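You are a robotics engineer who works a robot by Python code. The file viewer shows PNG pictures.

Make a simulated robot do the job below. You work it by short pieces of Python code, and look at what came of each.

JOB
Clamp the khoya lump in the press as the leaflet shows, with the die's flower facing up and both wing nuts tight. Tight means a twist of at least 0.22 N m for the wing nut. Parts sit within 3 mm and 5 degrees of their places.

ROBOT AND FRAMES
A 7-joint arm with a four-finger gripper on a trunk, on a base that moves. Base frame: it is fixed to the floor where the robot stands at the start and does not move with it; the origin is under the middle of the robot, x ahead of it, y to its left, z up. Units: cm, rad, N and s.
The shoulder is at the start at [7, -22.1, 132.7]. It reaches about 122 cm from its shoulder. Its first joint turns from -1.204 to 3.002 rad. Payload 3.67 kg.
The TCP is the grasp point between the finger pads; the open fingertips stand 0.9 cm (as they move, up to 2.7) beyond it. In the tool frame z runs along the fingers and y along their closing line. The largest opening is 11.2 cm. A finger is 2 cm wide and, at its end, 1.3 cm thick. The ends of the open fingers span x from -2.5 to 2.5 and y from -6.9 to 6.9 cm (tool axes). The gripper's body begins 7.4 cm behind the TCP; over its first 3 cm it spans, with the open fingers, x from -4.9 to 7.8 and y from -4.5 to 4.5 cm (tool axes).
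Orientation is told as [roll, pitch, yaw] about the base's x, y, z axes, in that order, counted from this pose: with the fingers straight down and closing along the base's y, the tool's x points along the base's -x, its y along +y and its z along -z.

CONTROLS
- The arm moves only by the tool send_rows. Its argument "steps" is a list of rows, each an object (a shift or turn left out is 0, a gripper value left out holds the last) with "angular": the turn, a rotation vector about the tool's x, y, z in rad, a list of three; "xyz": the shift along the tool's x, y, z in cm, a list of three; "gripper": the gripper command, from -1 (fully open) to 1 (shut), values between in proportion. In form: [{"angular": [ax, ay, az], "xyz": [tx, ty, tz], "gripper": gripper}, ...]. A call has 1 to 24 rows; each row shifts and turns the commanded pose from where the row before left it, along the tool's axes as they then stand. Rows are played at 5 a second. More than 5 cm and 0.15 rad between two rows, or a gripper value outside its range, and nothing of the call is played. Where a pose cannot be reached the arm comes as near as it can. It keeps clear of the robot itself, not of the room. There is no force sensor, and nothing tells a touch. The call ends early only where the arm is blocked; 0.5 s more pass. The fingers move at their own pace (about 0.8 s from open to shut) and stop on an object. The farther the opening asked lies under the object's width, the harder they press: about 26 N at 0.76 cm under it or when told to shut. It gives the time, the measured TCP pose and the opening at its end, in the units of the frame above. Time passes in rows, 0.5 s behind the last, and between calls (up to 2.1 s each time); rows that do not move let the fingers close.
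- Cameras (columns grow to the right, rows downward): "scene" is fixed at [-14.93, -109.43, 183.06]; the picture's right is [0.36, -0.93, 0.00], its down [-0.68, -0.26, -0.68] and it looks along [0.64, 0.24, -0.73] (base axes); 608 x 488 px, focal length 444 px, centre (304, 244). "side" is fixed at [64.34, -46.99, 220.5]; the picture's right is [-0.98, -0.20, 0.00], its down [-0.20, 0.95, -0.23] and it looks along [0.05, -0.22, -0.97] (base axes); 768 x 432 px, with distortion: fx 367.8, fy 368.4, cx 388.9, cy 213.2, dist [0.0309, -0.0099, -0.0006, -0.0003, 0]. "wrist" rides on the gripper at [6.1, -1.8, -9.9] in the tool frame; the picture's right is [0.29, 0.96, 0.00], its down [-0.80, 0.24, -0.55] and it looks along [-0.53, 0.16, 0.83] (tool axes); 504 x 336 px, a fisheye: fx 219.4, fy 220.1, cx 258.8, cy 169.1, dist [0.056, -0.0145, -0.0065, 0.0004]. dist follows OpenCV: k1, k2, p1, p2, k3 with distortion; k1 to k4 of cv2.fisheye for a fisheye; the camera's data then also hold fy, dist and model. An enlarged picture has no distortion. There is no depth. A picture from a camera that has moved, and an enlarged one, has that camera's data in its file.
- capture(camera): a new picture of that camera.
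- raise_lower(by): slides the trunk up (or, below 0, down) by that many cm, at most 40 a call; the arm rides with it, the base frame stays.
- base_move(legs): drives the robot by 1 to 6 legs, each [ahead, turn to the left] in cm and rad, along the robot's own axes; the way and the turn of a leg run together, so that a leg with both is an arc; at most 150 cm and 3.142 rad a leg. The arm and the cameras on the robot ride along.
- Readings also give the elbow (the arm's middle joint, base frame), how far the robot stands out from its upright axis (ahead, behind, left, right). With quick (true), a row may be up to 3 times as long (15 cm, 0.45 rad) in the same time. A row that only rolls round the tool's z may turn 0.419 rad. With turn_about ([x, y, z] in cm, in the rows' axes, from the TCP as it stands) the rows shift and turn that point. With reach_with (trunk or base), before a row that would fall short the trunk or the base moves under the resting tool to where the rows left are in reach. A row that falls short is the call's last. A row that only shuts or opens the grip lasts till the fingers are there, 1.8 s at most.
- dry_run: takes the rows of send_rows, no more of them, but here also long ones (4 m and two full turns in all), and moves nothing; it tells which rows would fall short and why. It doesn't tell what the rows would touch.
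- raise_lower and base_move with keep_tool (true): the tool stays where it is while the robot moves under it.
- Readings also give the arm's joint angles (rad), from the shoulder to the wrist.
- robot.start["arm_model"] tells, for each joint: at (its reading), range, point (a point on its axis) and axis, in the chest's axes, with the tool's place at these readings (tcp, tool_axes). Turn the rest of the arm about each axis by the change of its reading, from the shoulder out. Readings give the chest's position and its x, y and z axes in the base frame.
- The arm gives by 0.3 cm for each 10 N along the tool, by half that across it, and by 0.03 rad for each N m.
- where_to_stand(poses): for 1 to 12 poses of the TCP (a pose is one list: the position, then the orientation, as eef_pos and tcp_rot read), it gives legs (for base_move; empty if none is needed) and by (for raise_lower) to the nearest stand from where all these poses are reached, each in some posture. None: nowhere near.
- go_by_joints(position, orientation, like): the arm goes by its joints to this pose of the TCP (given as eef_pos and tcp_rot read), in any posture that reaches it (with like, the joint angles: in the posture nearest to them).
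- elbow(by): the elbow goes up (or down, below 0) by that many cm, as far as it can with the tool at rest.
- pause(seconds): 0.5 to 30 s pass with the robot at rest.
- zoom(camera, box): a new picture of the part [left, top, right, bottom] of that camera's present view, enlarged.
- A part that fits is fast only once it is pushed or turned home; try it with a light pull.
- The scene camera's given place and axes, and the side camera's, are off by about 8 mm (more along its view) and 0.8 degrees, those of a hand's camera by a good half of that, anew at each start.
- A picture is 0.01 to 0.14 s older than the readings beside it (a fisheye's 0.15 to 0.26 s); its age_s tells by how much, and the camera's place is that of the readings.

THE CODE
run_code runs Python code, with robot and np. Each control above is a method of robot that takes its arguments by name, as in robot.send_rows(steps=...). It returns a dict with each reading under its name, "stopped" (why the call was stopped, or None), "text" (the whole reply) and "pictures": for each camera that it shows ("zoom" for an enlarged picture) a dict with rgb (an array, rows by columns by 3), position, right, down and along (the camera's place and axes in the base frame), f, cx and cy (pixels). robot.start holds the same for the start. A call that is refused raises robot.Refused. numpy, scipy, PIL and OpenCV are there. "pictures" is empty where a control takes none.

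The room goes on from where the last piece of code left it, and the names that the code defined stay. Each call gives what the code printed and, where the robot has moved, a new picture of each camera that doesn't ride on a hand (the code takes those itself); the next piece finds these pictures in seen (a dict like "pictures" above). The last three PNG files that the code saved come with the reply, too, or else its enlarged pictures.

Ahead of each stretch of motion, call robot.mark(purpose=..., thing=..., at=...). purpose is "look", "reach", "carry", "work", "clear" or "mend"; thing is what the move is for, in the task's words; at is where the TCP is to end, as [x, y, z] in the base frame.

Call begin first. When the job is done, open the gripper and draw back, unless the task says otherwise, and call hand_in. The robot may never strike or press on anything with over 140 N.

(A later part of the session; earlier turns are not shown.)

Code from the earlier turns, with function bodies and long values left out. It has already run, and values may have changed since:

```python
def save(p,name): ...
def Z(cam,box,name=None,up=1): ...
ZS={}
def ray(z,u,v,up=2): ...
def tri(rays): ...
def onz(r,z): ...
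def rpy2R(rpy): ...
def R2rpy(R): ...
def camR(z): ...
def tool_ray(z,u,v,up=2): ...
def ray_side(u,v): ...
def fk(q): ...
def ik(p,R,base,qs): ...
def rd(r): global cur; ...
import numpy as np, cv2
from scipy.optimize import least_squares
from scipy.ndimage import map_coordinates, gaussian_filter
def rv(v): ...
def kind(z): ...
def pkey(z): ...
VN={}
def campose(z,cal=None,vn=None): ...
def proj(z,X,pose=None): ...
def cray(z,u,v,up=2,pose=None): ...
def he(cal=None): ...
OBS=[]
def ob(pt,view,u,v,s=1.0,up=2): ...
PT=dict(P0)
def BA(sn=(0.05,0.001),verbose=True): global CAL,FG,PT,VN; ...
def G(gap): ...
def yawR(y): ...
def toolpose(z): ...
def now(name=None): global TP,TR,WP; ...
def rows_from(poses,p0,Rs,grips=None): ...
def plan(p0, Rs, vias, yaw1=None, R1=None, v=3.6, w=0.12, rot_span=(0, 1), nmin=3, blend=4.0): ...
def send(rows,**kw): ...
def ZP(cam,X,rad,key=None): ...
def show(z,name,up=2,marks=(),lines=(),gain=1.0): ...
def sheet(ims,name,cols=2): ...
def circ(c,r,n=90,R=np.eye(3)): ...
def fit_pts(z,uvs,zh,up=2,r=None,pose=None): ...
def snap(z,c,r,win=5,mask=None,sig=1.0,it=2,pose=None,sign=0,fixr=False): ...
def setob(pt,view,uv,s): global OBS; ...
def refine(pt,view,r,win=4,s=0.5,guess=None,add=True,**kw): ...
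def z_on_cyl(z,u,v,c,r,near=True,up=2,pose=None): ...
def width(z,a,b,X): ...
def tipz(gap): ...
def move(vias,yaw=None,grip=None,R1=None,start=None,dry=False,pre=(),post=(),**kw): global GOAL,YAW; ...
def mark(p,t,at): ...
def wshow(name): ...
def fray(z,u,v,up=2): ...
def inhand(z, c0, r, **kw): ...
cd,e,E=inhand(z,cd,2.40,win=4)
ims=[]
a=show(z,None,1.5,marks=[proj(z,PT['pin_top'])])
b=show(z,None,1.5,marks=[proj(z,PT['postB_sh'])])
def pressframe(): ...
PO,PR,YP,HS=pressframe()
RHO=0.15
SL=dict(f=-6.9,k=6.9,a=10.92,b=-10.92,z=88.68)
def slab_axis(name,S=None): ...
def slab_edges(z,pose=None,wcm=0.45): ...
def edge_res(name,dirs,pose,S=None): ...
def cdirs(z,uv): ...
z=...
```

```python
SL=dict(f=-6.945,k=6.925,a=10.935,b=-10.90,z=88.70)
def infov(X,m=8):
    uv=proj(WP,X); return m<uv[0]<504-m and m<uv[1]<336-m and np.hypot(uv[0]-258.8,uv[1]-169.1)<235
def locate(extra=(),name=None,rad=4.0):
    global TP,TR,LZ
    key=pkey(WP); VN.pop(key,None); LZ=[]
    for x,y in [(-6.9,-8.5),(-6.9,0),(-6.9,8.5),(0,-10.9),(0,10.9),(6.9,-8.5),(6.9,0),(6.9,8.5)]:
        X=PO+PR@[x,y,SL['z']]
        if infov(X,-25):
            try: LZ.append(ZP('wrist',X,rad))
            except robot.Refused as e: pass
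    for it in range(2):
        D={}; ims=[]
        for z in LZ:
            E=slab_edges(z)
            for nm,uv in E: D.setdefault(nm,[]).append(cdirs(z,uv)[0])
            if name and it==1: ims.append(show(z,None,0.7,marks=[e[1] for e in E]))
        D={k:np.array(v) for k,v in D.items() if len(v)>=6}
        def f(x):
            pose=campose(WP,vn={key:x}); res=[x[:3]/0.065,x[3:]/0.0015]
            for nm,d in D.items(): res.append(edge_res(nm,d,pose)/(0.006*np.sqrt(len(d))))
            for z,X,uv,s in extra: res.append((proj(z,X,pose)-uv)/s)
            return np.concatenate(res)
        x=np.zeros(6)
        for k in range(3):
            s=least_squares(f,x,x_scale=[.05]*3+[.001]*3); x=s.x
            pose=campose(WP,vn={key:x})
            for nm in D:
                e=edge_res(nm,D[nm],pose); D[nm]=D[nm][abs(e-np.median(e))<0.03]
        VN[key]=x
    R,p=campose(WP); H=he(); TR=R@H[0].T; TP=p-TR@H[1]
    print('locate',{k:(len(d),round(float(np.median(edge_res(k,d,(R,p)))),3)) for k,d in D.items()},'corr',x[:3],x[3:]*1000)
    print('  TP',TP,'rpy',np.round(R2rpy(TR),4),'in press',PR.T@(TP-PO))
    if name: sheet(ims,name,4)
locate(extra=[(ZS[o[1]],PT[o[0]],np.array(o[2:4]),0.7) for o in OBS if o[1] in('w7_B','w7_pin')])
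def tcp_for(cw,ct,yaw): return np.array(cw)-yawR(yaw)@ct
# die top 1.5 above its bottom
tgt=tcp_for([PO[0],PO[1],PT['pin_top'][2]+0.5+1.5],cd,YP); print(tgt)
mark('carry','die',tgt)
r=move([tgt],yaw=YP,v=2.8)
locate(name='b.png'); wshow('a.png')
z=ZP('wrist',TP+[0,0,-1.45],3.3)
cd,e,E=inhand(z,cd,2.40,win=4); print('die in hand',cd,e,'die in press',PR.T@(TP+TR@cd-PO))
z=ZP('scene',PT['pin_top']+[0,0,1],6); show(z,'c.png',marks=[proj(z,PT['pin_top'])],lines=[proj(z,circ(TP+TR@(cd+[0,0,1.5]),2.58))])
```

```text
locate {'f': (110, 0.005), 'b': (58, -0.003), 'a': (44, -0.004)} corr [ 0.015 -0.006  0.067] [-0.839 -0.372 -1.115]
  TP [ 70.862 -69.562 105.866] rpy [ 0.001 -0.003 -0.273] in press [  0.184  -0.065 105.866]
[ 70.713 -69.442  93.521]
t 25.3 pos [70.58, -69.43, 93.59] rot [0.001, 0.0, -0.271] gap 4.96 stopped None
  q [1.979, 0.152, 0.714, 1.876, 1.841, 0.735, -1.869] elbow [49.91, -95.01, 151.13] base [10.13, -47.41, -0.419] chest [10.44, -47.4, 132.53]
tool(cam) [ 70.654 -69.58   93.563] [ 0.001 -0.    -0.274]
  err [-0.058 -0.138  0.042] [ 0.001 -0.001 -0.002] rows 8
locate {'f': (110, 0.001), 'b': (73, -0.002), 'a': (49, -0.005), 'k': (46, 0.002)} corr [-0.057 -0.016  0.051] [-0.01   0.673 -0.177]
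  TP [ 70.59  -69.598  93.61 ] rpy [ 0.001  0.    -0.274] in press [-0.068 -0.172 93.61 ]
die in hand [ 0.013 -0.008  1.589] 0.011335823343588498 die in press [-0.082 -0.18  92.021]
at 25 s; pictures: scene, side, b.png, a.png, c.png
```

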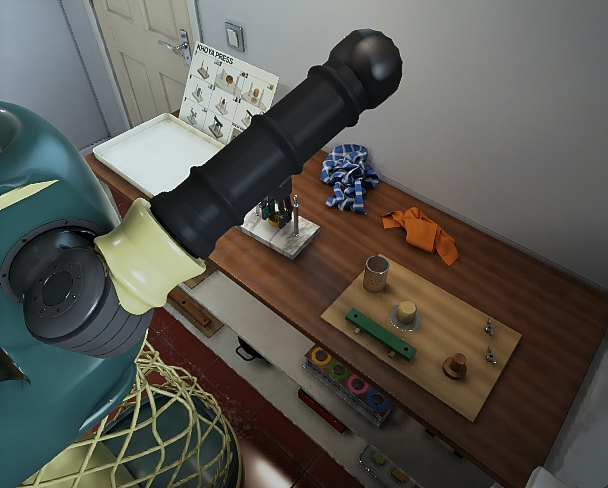

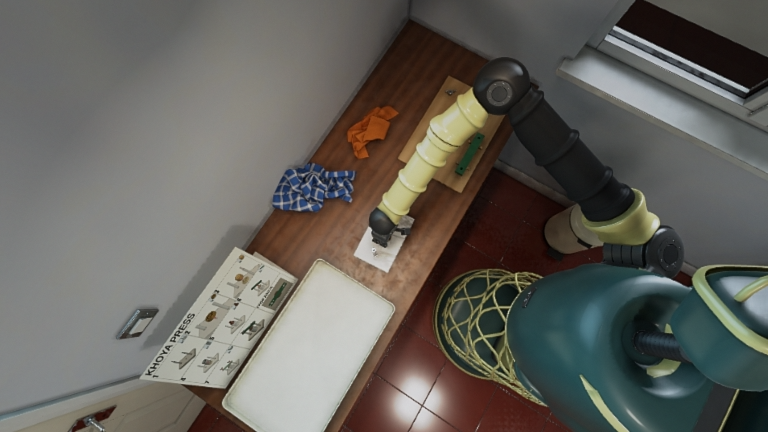

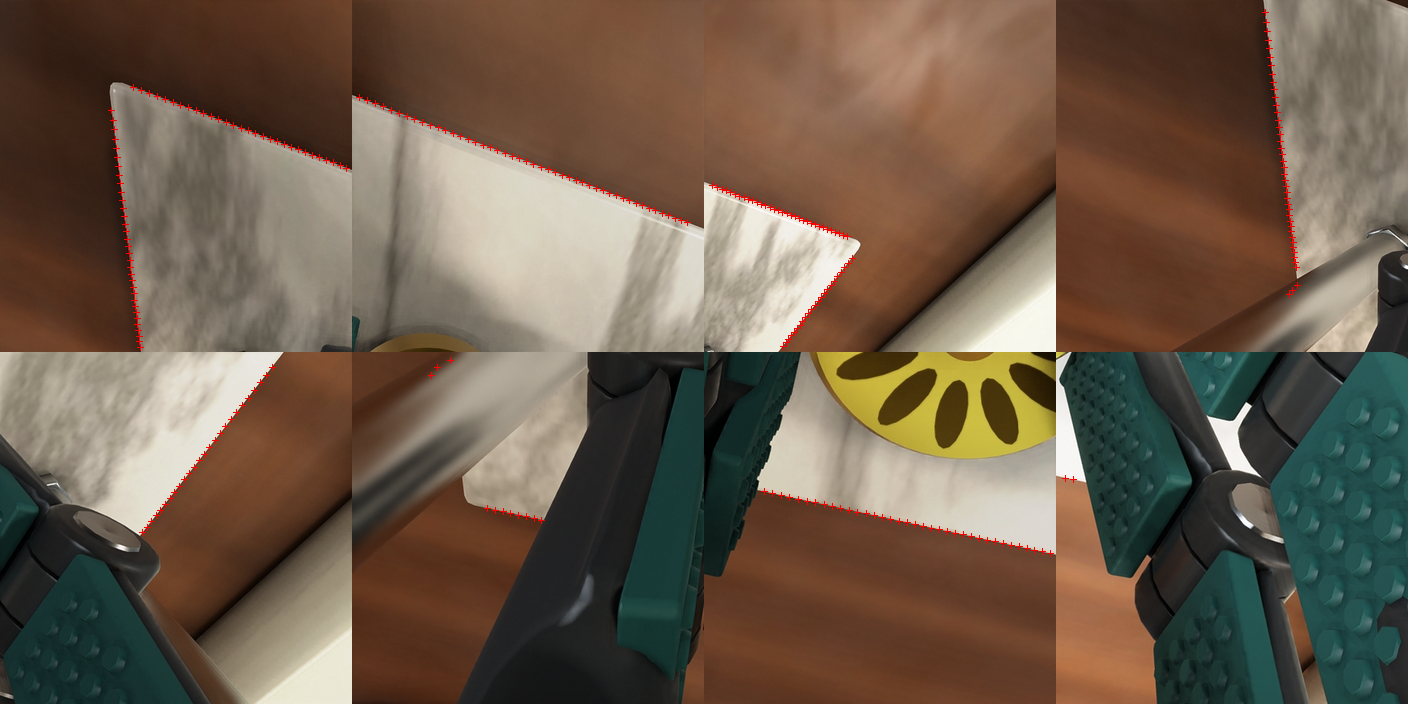

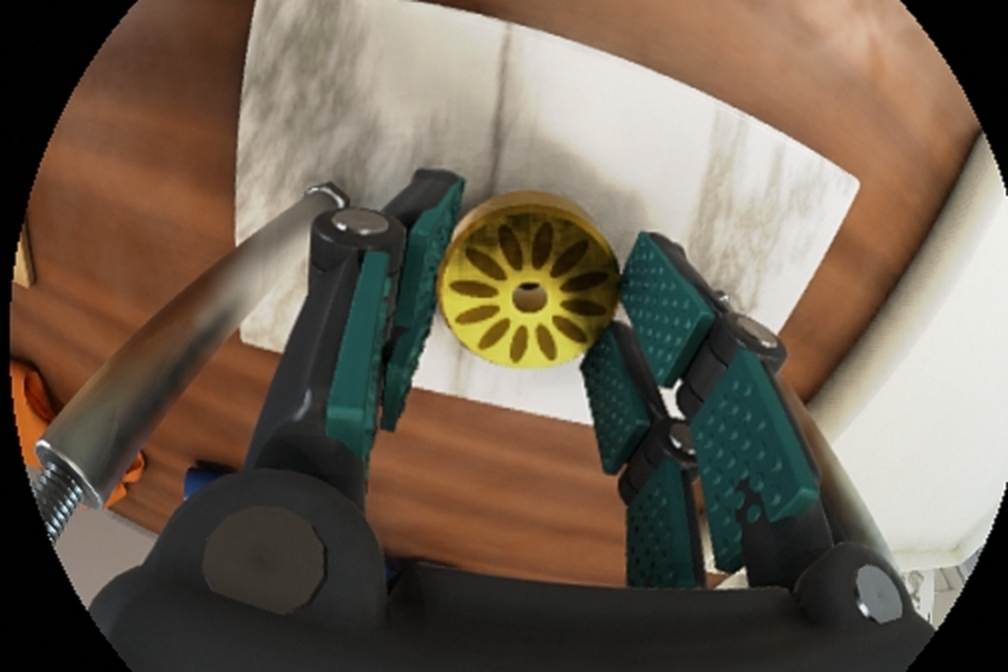

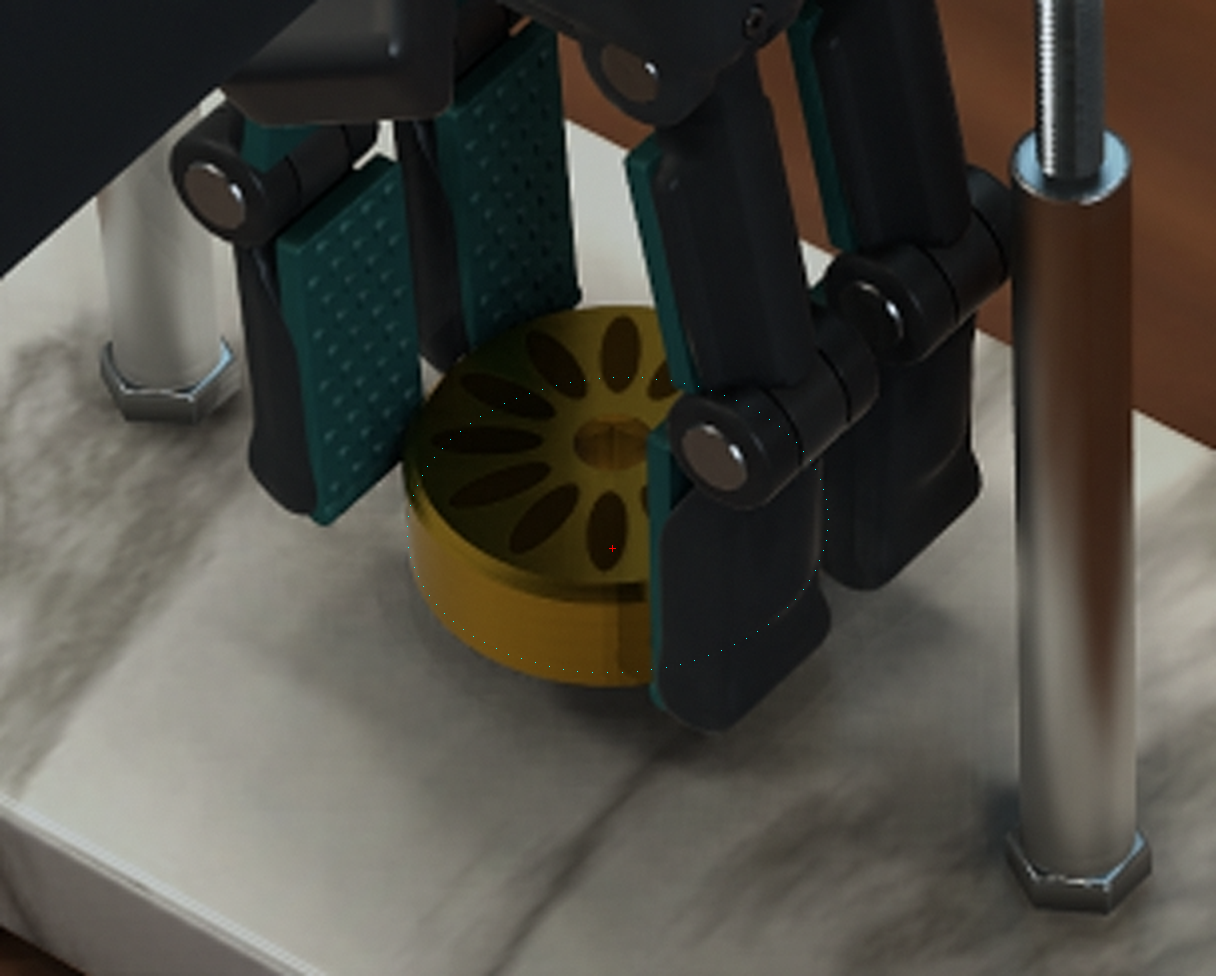

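```python
xy=tcp_for([PO[0],PO[1],0],cd,YP)[:2]
tgt=[xy[0],xy[1],91.82]
mark('carry','die',tgt)
r=move([[xy[0],xy[1],93.2],tgt],yaw=YP,v=0.5,blend=0.2)
locate(); wshow('a.png')
z=ZP('wrist',TP+[0,0,-1.45],3.3)
cd2,e,E=inhand(z,cd,2.40,win=4); print('die in hand',cd2,e,'die in press',PR.T@(TP+TR@cd2-PO)); show(z,'b.png')
z=ZP('scene',PT['pin_top'],6); show(z,'c.png',lines=[proj(z,circ(PO+[0,0,88.7],2.58))])
```

```text
t 27.0 pos [70.86, -69.37, 91.92] rot [0.001, -0.001, -0.272] gap 4.96 stopped None
  q [1.955, 0.141, 0.705, 1.861, 1.822, 0.723, -1.861] elbow [50.42, -95.04, 149.59] base [10.13, -47.41, -0.419] chest [10.39, -47.38, 132.54]
tool(cam) [ 70.783 -69.419  92.116] [ 0.     0.001 -0.273]
  err [0.066 0.027 0.296] [ 0.     0.001 -0.001] rows 7
locate {'f': (133, 0.0), 'b': (78, -0.001), 'a': (42, -0.003), 'k': (48, 0.0)} corr [-0.031 -0.044 -0.089] [-0.26  -0.303 -0.689]
  TP [ 70.755 -69.47   92.028] rpy [-0.     0.    -0.274] in press [ 0.056 -0.005 92.028]
die in hand [ 0.002 -0.009  1.623] 0.0030418247842904037 die in press [ 0.053 -0.014 90.405]
at 27 s; pictures: scene, side, a.png, b.png, c.png
```

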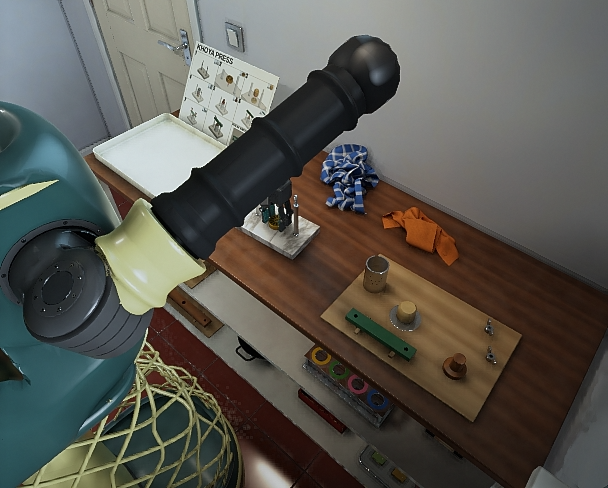

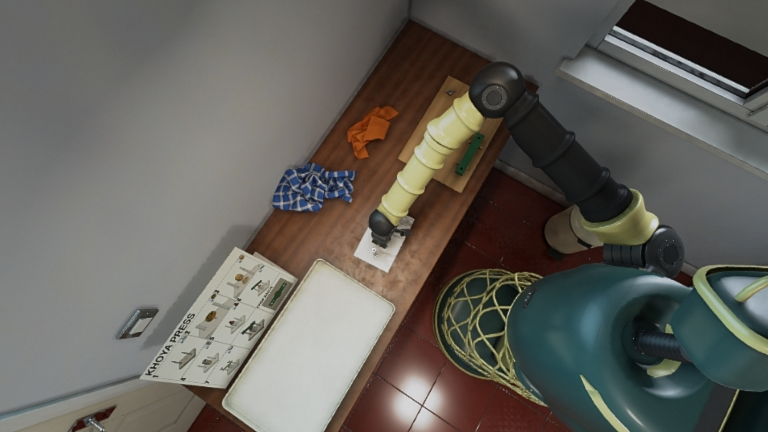

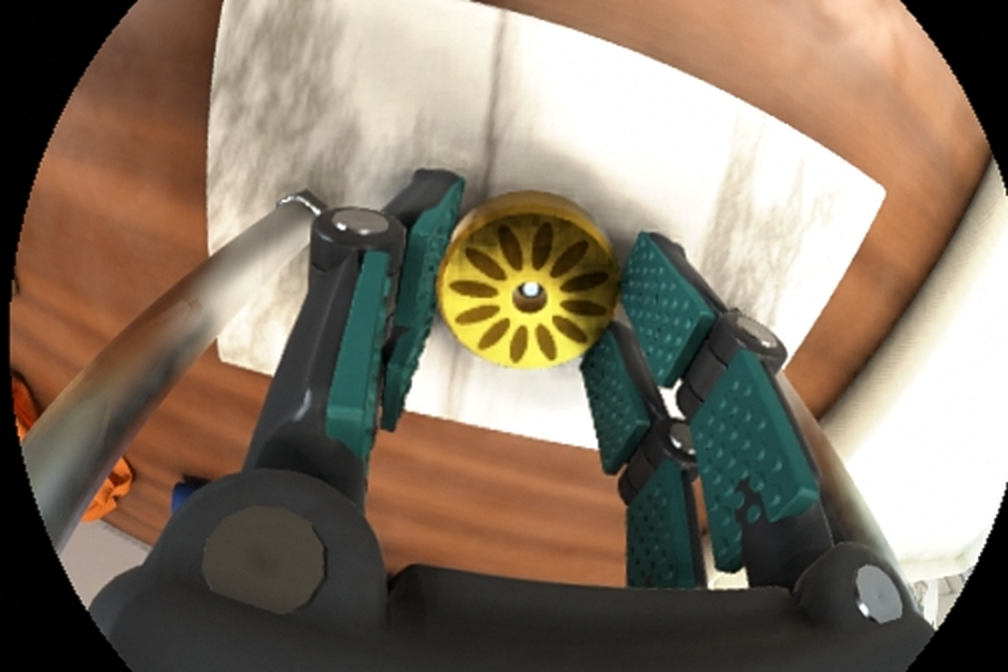

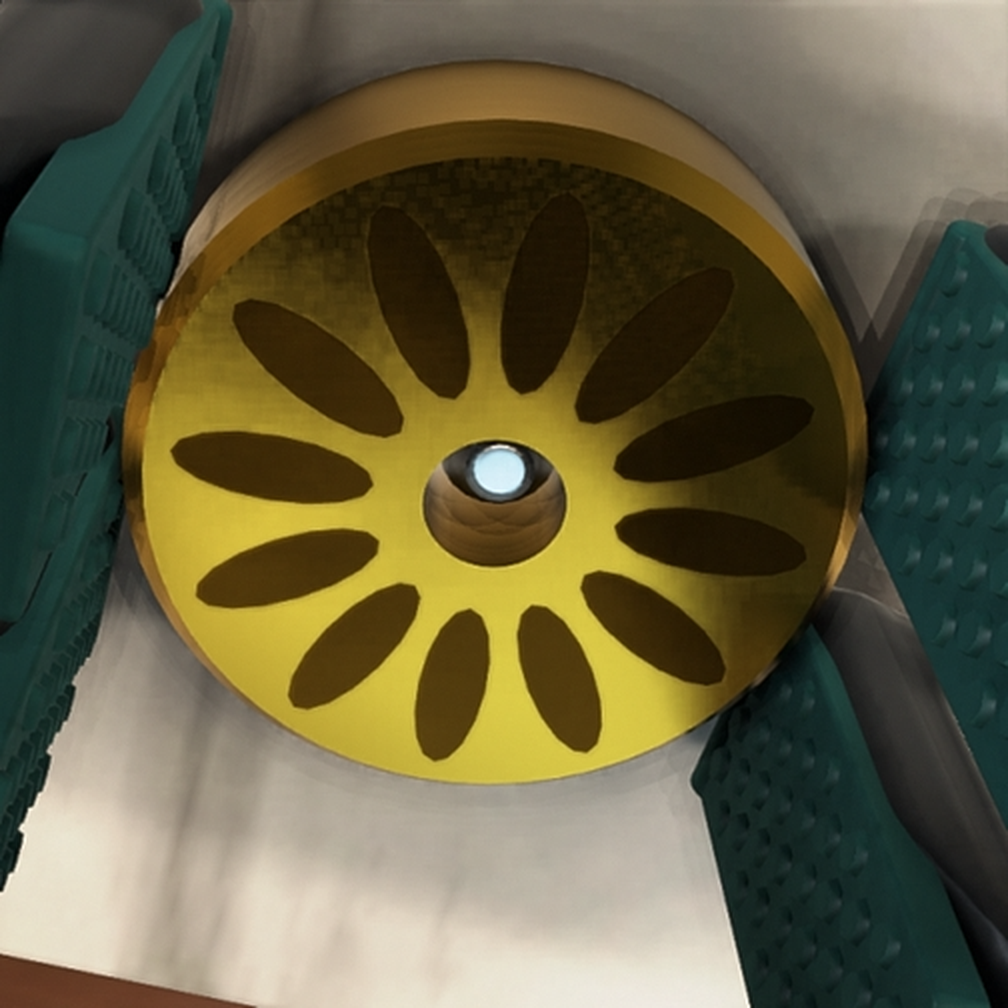

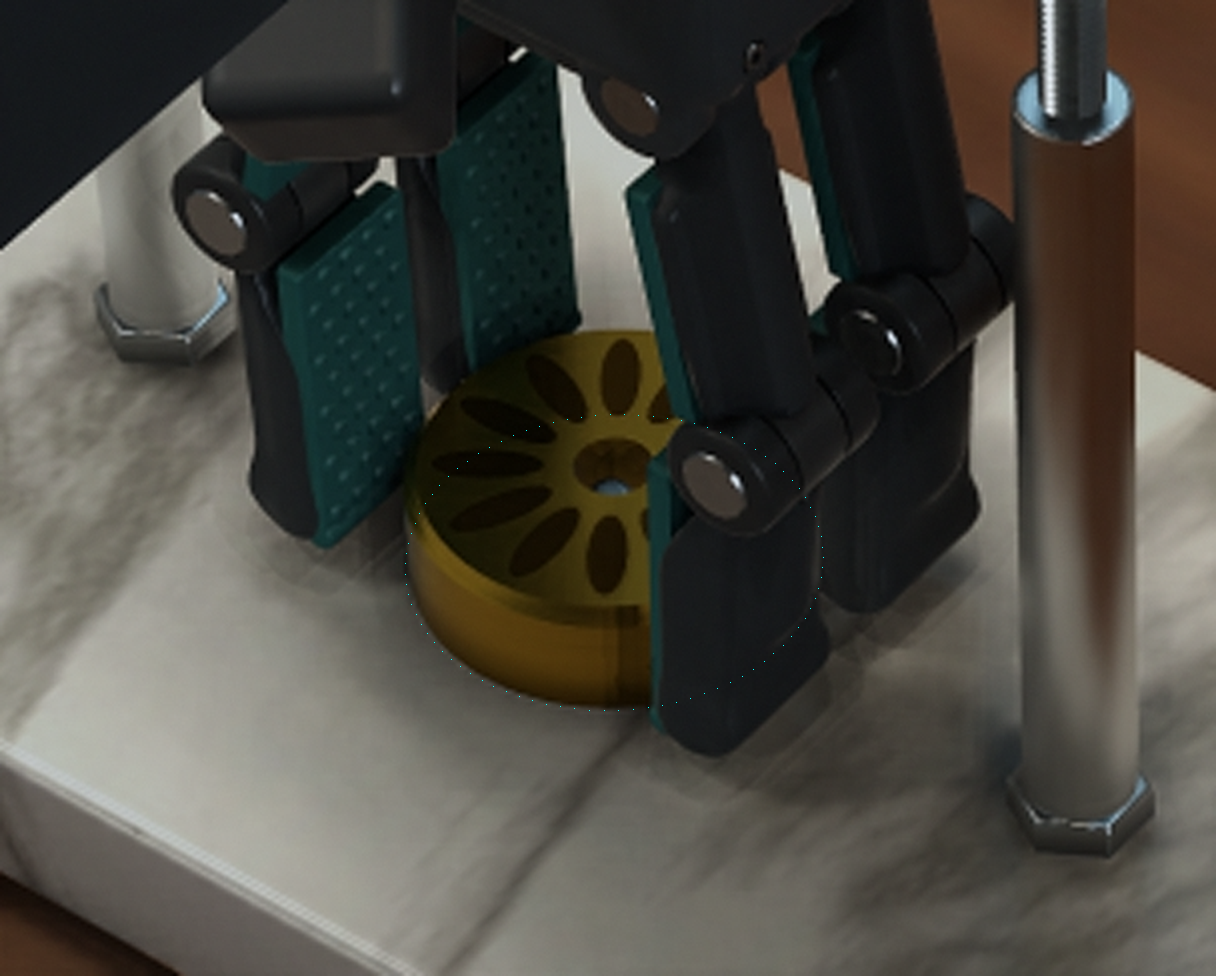

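```python
L=PT['lump']
mark('clear','die',[TP[0],TP[1],104])
# open, then rise and cross in one path
p0=GOAL[0].copy()
poses=plan(p0,GOAL[1],[[p0[0],p0[1],111],[57,-102,106],[L[0],L[1],103],[L[0],L[1],95.6]],yaw1=-0.6,v=4.5,blend=5,rot_span=(0.3,0.85))
n=len(poses); gs=[G(6.3) if i<7 else G(7.0) for i in range(n)]
rows=[{'gripper':G(6.3)}]+rows_from(poses,p0,GOAL[1],gs)
print(len(rows)); print(np.array([p for p,_ in poses]))
print(robot.dry_run(steps=rows)['text'])
```

```text
20
[[  70.717  -69.446   92.55 ]
 [  70.717  -69.446   94.741]
 [  70.717  -69.446   98.393]
 [  70.717  -69.446  102.775]
 [  70.683  -69.526  107.152]
 [  69.667  -71.939  110.271]
 [  67.978  -75.947  110.001]
 [  66.293  -79.945  109.387]
 [  64.608  -83.943  108.773]
 [  62.924  -87.942  108.159]
 [  61.239  -91.94   107.545]
 [  59.554  -95.938  106.931]
 [  57.872  -99.93   106.27 ]
 [  56.206 -103.885  105.389]
 [  54.56  -107.792  104.283]
 [  53.161 -111.114  101.947]
 [  52.735 -112.126   98.521]
 [  52.725 -112.147   96.33 ]
 [  52.725 -112.147   95.6  ]]
every row is in reach
at 27 s; pictures: scene, side
```

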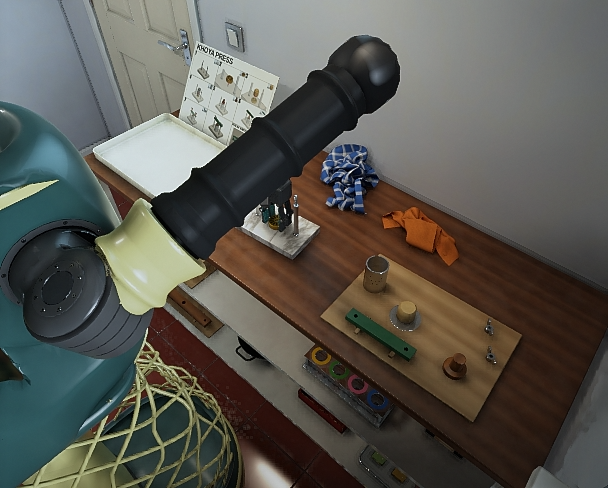

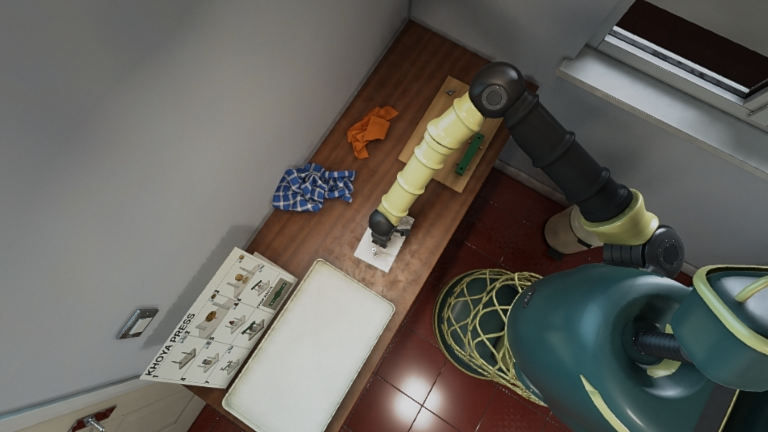

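```python
p0=GOAL[0].copy()
mark('clear','die',[p0[0],p0[1],108])
r=move([[p0[0],p0[1],108]],start=GOAL,pre=[{'gripper':G(6.3)}],v=4.5)
locate(); wshow('a.png')
z=ZP('wrist',PO+[0,0,90.35],3.3,'w8_die'); c,rr,e,E=snap(z,PO+[0,0,90.35],2.40,8); 
o=campose(z)[1]; c=o+(c-o)*2.40/rr; print('die',PR.T@(c-PO),rr,e); DIE=c; show(z,'b.png',lines=[E])
z=ZP('wrist',PT['postB_top'],1.5,'w8_B'); refine('postB_top','w8_B',0.292,6,sign=-1)
if np.linalg.norm((c-PO)[:2])<0.2:
    tgt=[L[0],L[1],95.6]; mark('reach','khoya lump',tgt)
    r=move([[66.5,-79,109],[L[0]+1,L[1]+2.5,104],tgt],yaw=-0.6,grip=lambda t:G(6.3) if t<0.25 else G(7.0),v=4.5,blend=6,rot_span=(0.15,0.85))
    wshow('c.png')
```

```text
t 29.8 pos [70.78, -69.31, 107.84] rot [-0.004, 0.007, -0.272] gap 6.34 stopped None
  q [2.142, 0.244, 0.843, 1.923, 2.014, 0.916, -1.976] elbow [44.36, -97.43, 158.36] base [10.13, -47.41, -0.419] chest [10.3, -47.31, 132.63]
tool(cam) [ 70.812 -69.399 107.987] [-0.003  0.006 -0.274]
  err [ 0.095  0.047 -0.013] [-0.001  0.007 -0.002] rows 7
locate {'f': (113, 0.006), 'b': (56, -0.002), 'a': (43, -0.005), 'k': (74, 0.006)} corr [ 0.033 -0.072 -0.14 ] [-1.049  0.614 -0.205]
  TP [ 70.839 -69.483 107.844] rpy [-0.004  0.006 -0.274] in press [  0.141   0.005 107.844]
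die [ 0.042 -0.02  90.519] 2.4153956471830758 0.002481976622679509
postB_top w8_B [ 68.791 -76.346 103.685] r 0.287 e 0.011 [550.363 543.191] 82
t 33.8 pos [52.78, -112.1, 95.61] rot [0.005, -0.005, -0.598] gap 7.04 stopped None
  q [2.208, 0.923, 0.374, 1.93, 1.745, 0.836, -2.25] elbow [16.85, -118.92, 149.02] base [10.13, -47.41, -0.419] chest [10.27, -47.34, 132.66]
tool(cam) [  52.824 -112.253   95.692] [ 0.003 -0.008 -0.597]
  err [ 0.099 -0.105  0.092] [-0.002 -0.008  0.003] rows 15
at 34 s; pictures: scene, side, a.png, b.png, c.png
```

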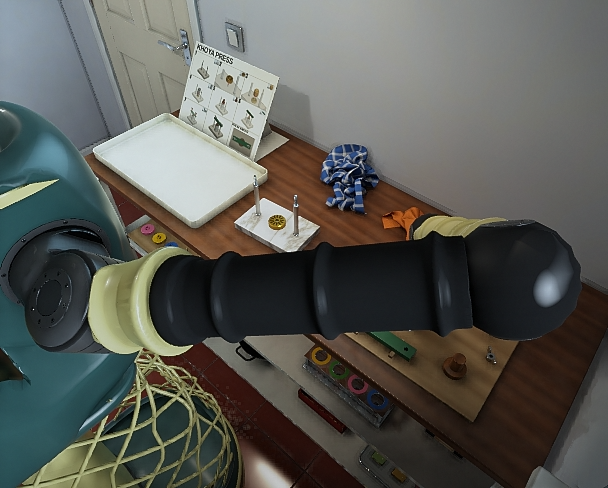

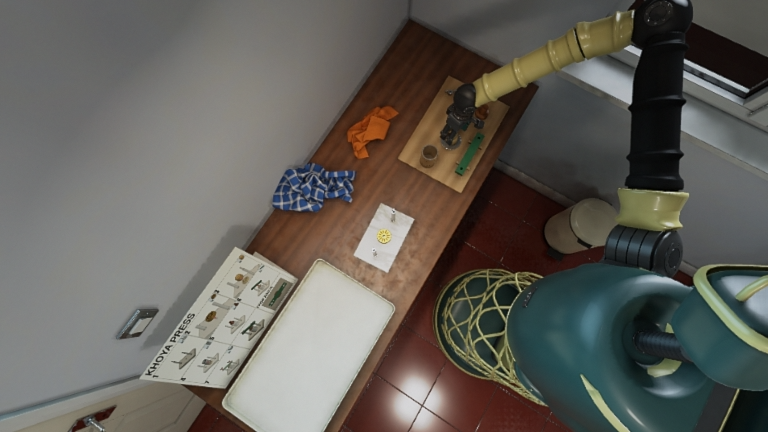

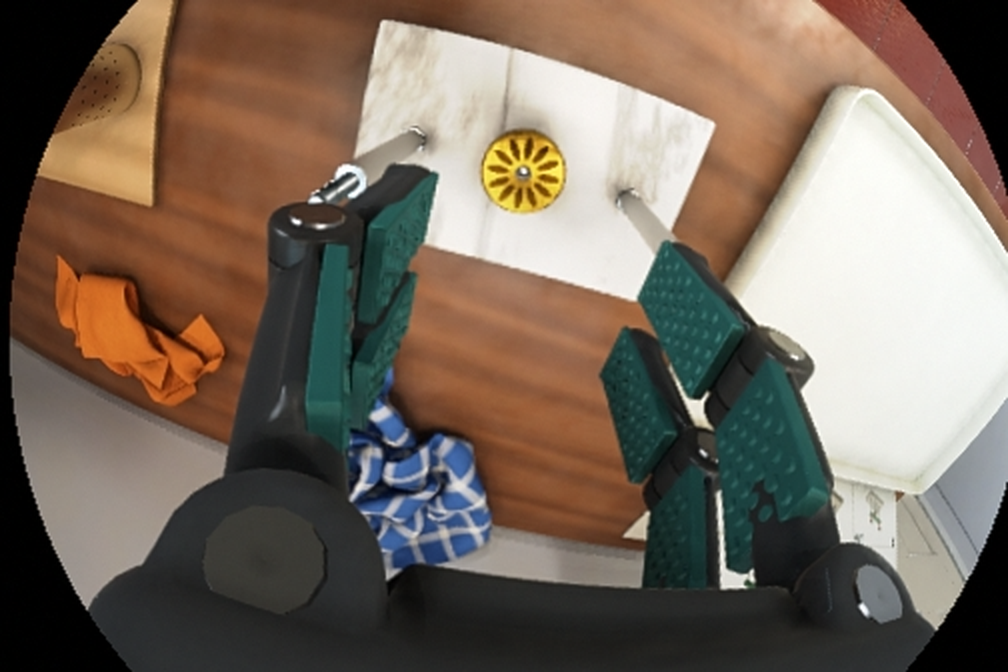

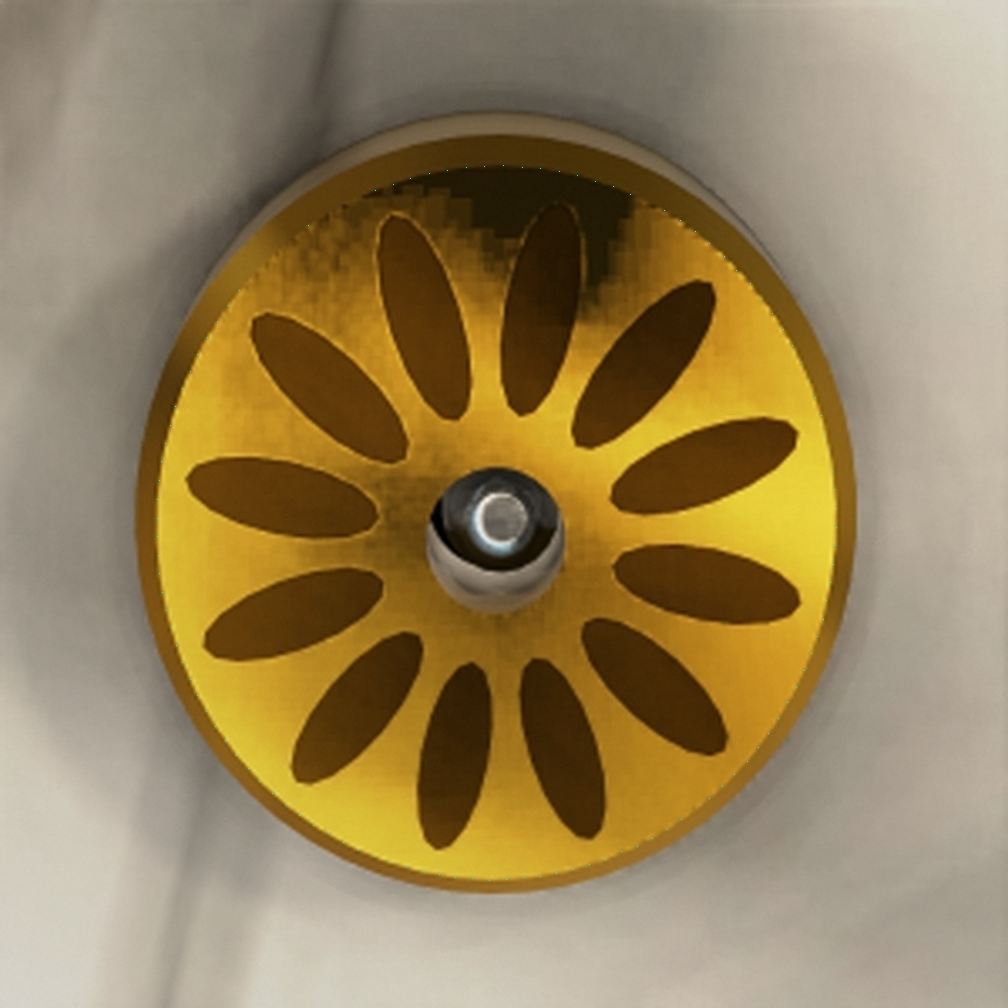

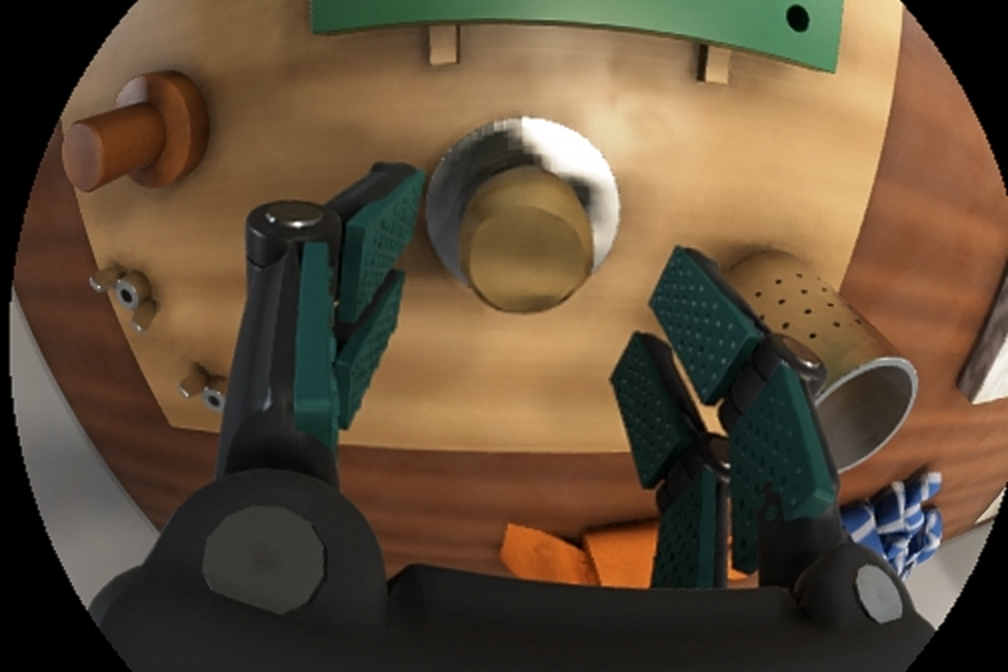

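```python
OBS[:]=[o for o in OBS if o[1]!='w8_B']
z=ZP('scene',PO+[0,0,89.5],5,'sc_die'); 
c,rr,e,E=snap(z,np.r_[DIE[:2],90.35],0.492,4,sign=1); print('scene die hole',PR.T@(c-PO),rr,e)
c,rr,e,E=snap(z,c,2.40,3); print('scene die top',PR.T@(c-PO),rr,e)
show(z,'a.png',lines=[proj(z,circ(np.r_[DIE[:2],88.7],2.58)),E])
z=ZP('side',PO+[0,0,89.5],5,'si_die'); c2,rr,e,E=snap(z,np.r_[DIE[:2],90.35],2.40,3); print('side die top',PR.T@(c2-PO),rr,e)
x,e=tri([(campose(ZS['sc_die'])[1],(lambda d:d/np.linalg.norm(d))(c-campose(ZS['sc_die'])[1])),(campose(z)[1],(lambda d:d/np.linalg.norm(d))(c2-campose(z)[1]))]); print(PR.T@(x-PO),e)
z=ZP('wrist',L-[0,0,2],4.4,'w9_lump'); show(z,'b.png',marks=[proj(z,L)],lines=[proj(z,circ(L,1.86)),proj(z,circ(L-[0,0,2.2],2.37))])
ims=[]
for k,rr in [('nut2',0.433),('holeA',0.495)]:
    ZP('wrist',PT[k],1.5,'w9_'+k); ims.append(refine(k,'w9_'+k,rr,12,sign=1,it=3))
ZP('wrist',PT['plunger'],1.8,'w9_pl'); ims.append(refine('plunger','w9_pl',1.285,8,sign=-1,add=False))
sheet(ims,'c.png',3)
```

```text
scene die hole [ 0.023 -0.06  90.35 ] 0.4939896690828037 0.0041164433549216875
scene die top [ 0.025 -0.061 90.35 ] 2.4224128184430134 0.010363386993896558
side die top [ 0.063  0.    90.35 ] 2.4286350087736577 0.0031363233672309235
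[ 0.073 -0.014 90.282] [np.float64(0.005416391095240679), np.float64(0.0054163910952367755)]
nut2 w9_nut2 [  48.561 -133.399   88.285] r 0.454 e 0.023 [539.999 537.646] 82
holeA w9_holeA [  47.248 -100.649   89.482] r 0.517 e 0.012 [444.111 461.179] 115
plunger w9_pl [  42.574 -125.988   92.529] r 1.310 e 0.028 [329.755 872.386] 97
at 34 s; pictures: a.png, b.png, c.png
```

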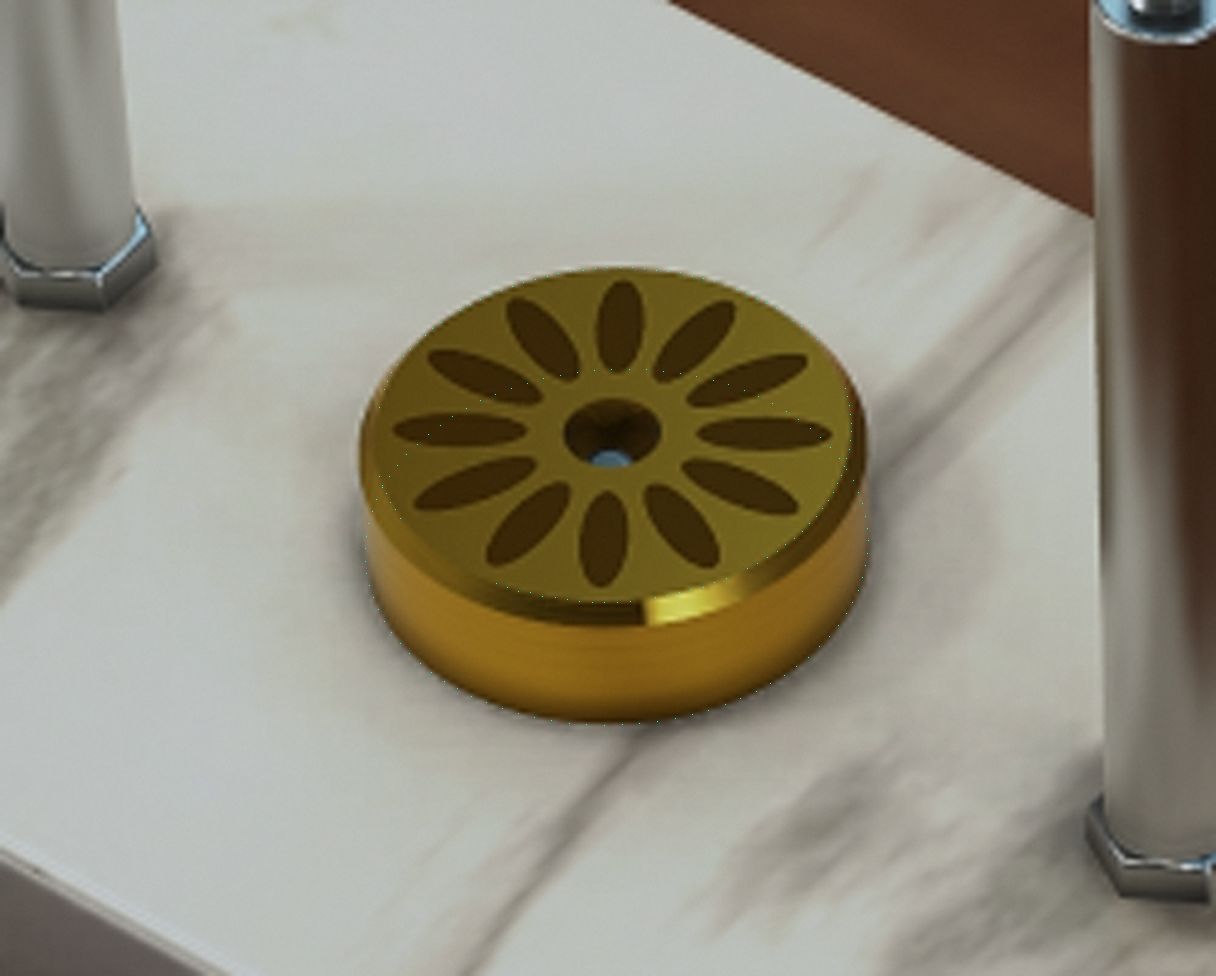

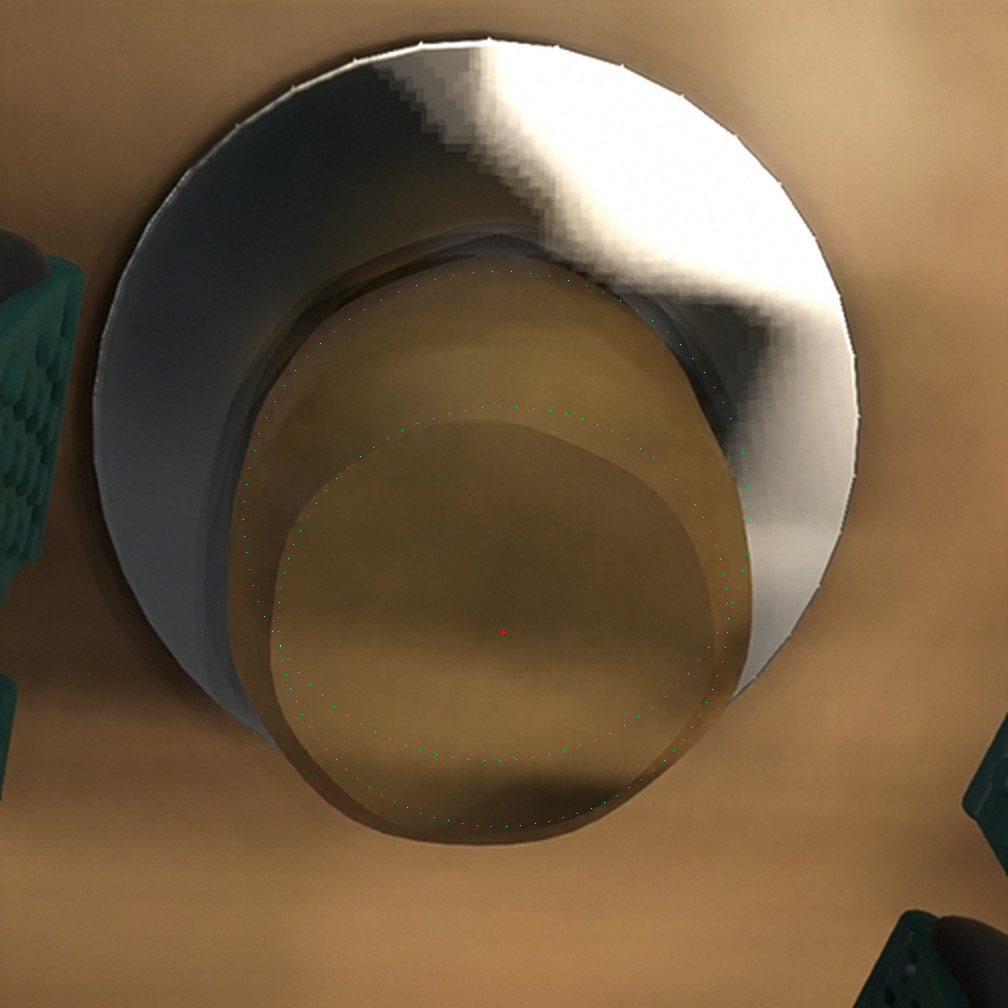

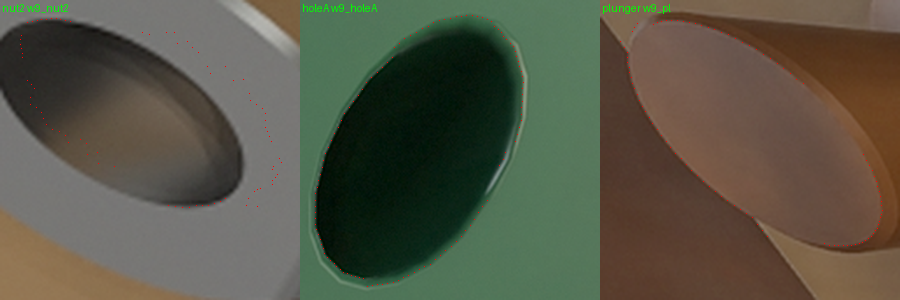

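```python
OBS[:]=[o for o in OBS if o[1] not in('w9_nut2','w9_holeA')]
DIE=PO+PR@[0.055,-0.018,90.30]
z=ZS['w9_lump']
c,rr,e=fit_pts(z,[(480,420),(272,640),(714,640),(490,830),(670,500),(310,500),(310,765),(660,762)],L[2]); print(c,rr,e)
cs,rs,e=fit_pts(z,[(490,39),(93,410),(859,415),(237,126),(737,135),(205,700),(792,635)],87.55); print('saucer',cs,rs,e)
Lc=c.copy()
tgt=[Lc[0],Lc[1],91.1]; mark('reach','khoya lump',tgt)
r=move([tgt],v=1.6)
z=ZP('wrist',Lc-[0,0,1.5],4.0,'w10_lump'); show(z,'b.png',marks=[proj(z,Lc)],lines=[proj(z,circ(Lc,rr))])
wshow('a.png')
```

```text
[  52.78  -112.273   91.691] 1.8586704104905132 0.03782394987223507
saucer [  52.681 -112.315   87.55 ] 3.94821634684774 0.022891098709808582
t 35.3 pos [52.67, -112.04, 91.05] rot [-0.002, 0.005, -0.601] gap 7.04 stopped None
  q [2.119, 0.89, 0.375, 1.894, 1.73, 0.777, -2.232] elbow [19.74, -118.9, 147.29] base [10.13, -47.41, -0.419] chest [10.27, -47.33, 132.59]
tool(cam) [  52.772 -112.18    91.14 ] [-0.003  0.007 -0.602]
  err [-0.008  0.093  0.04 ] [ 0.002  0.008 -0.002] rows 6
at 35 s; pictures: scene, side, b.png, a.png
```

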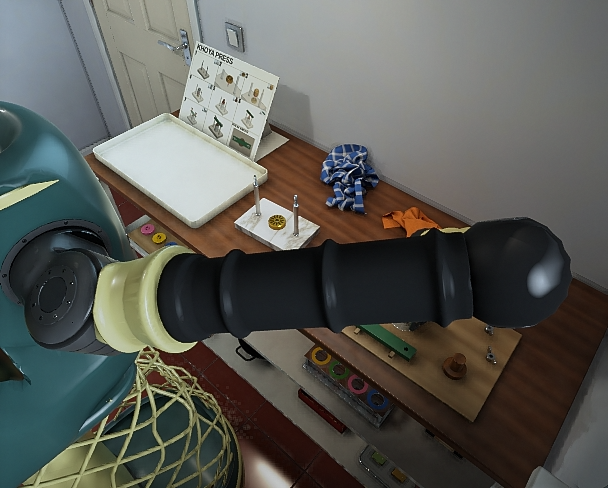

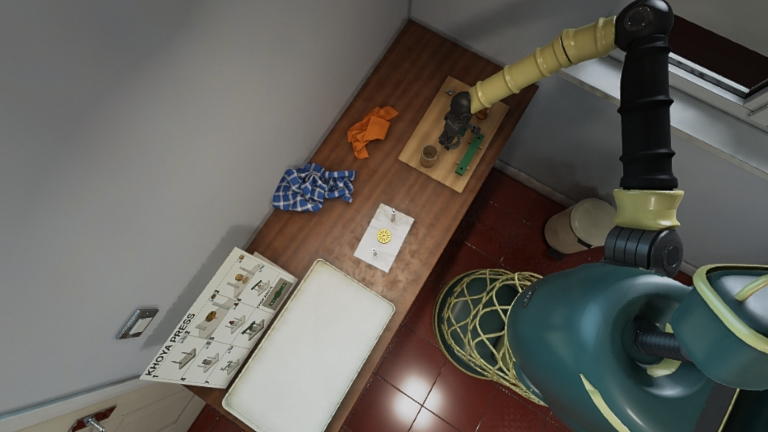

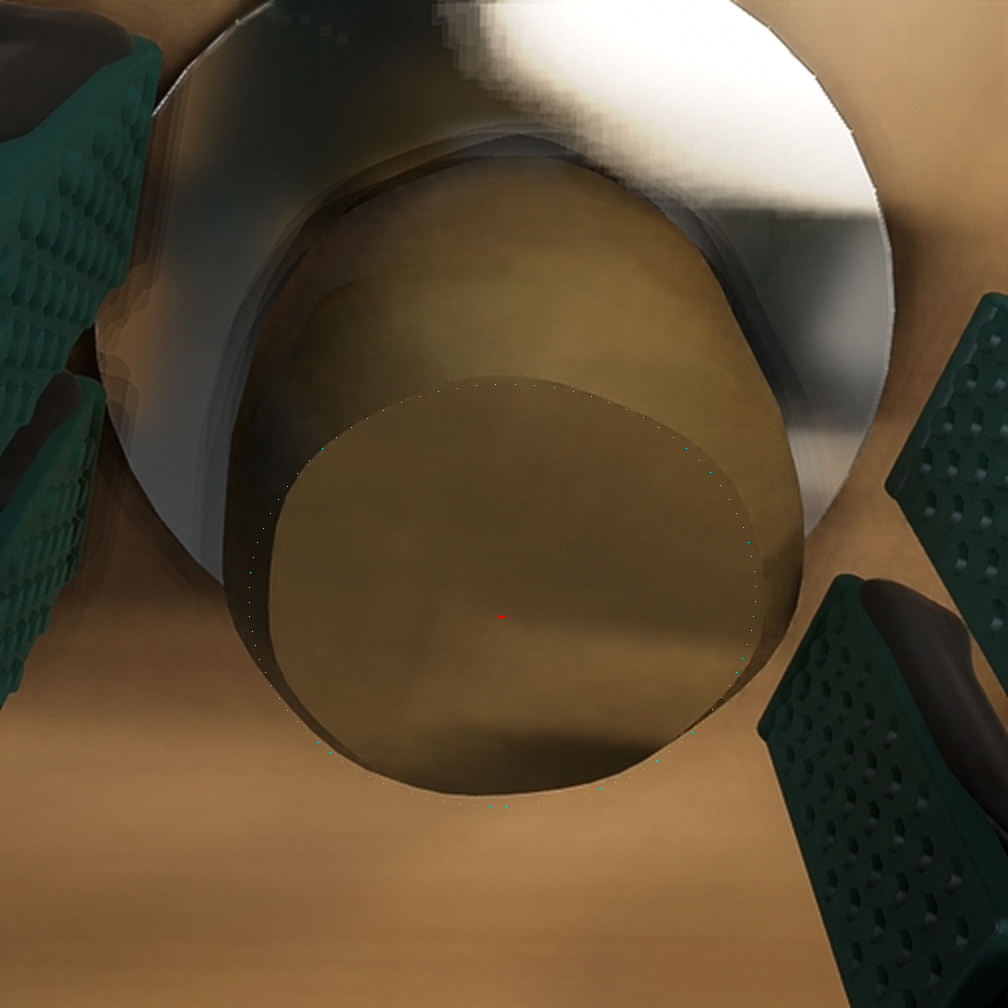

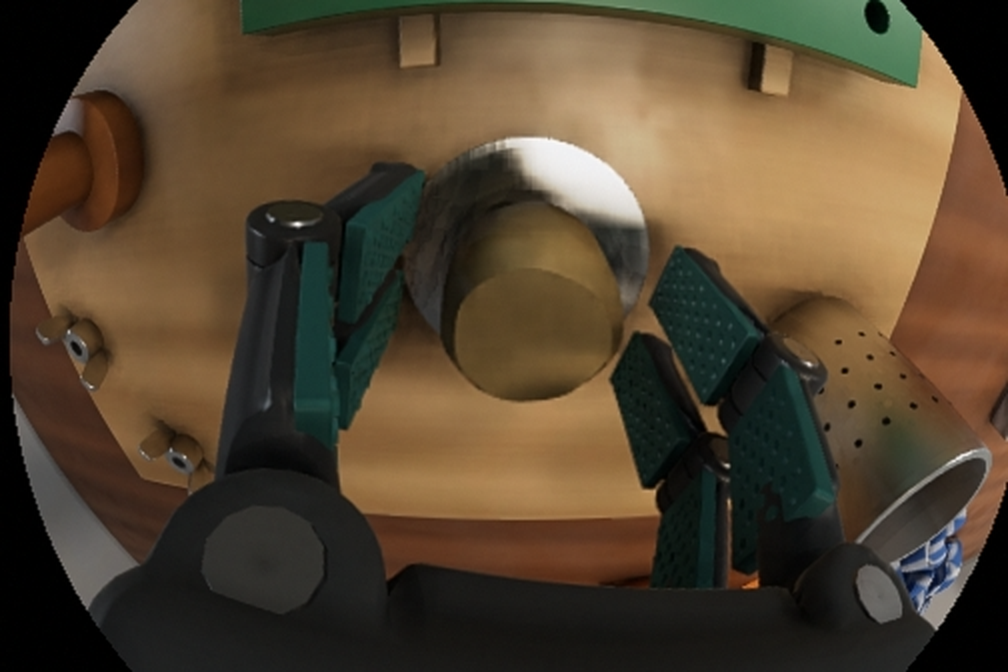

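```python
mark('reach','khoya lump',TP)
r=send([{'gripper':G(4.25)}]); now()
z=ZP('wrist',Lc-[0,0,1.5],4.0,'w11_lump'); show(z,'b.png')
```

```text
t 35.9 pos [52.6, -112.21, 90.98] rot [-0.001, 0.005, -0.601] gap 4.39 stopped None
  q [2.119, 0.894, 0.374, 1.895, 1.728, 0.777, -2.234] elbow [19.57, -119.05, 147.47] base [10.13, -47.41, -0.419] chest [10.27, -47.33, 132.59]
tool(cam) [  52.697 -112.192   91.034] [-0.001  0.006 -0.602]
at 36 s; pictures: scene, side, b.png
```

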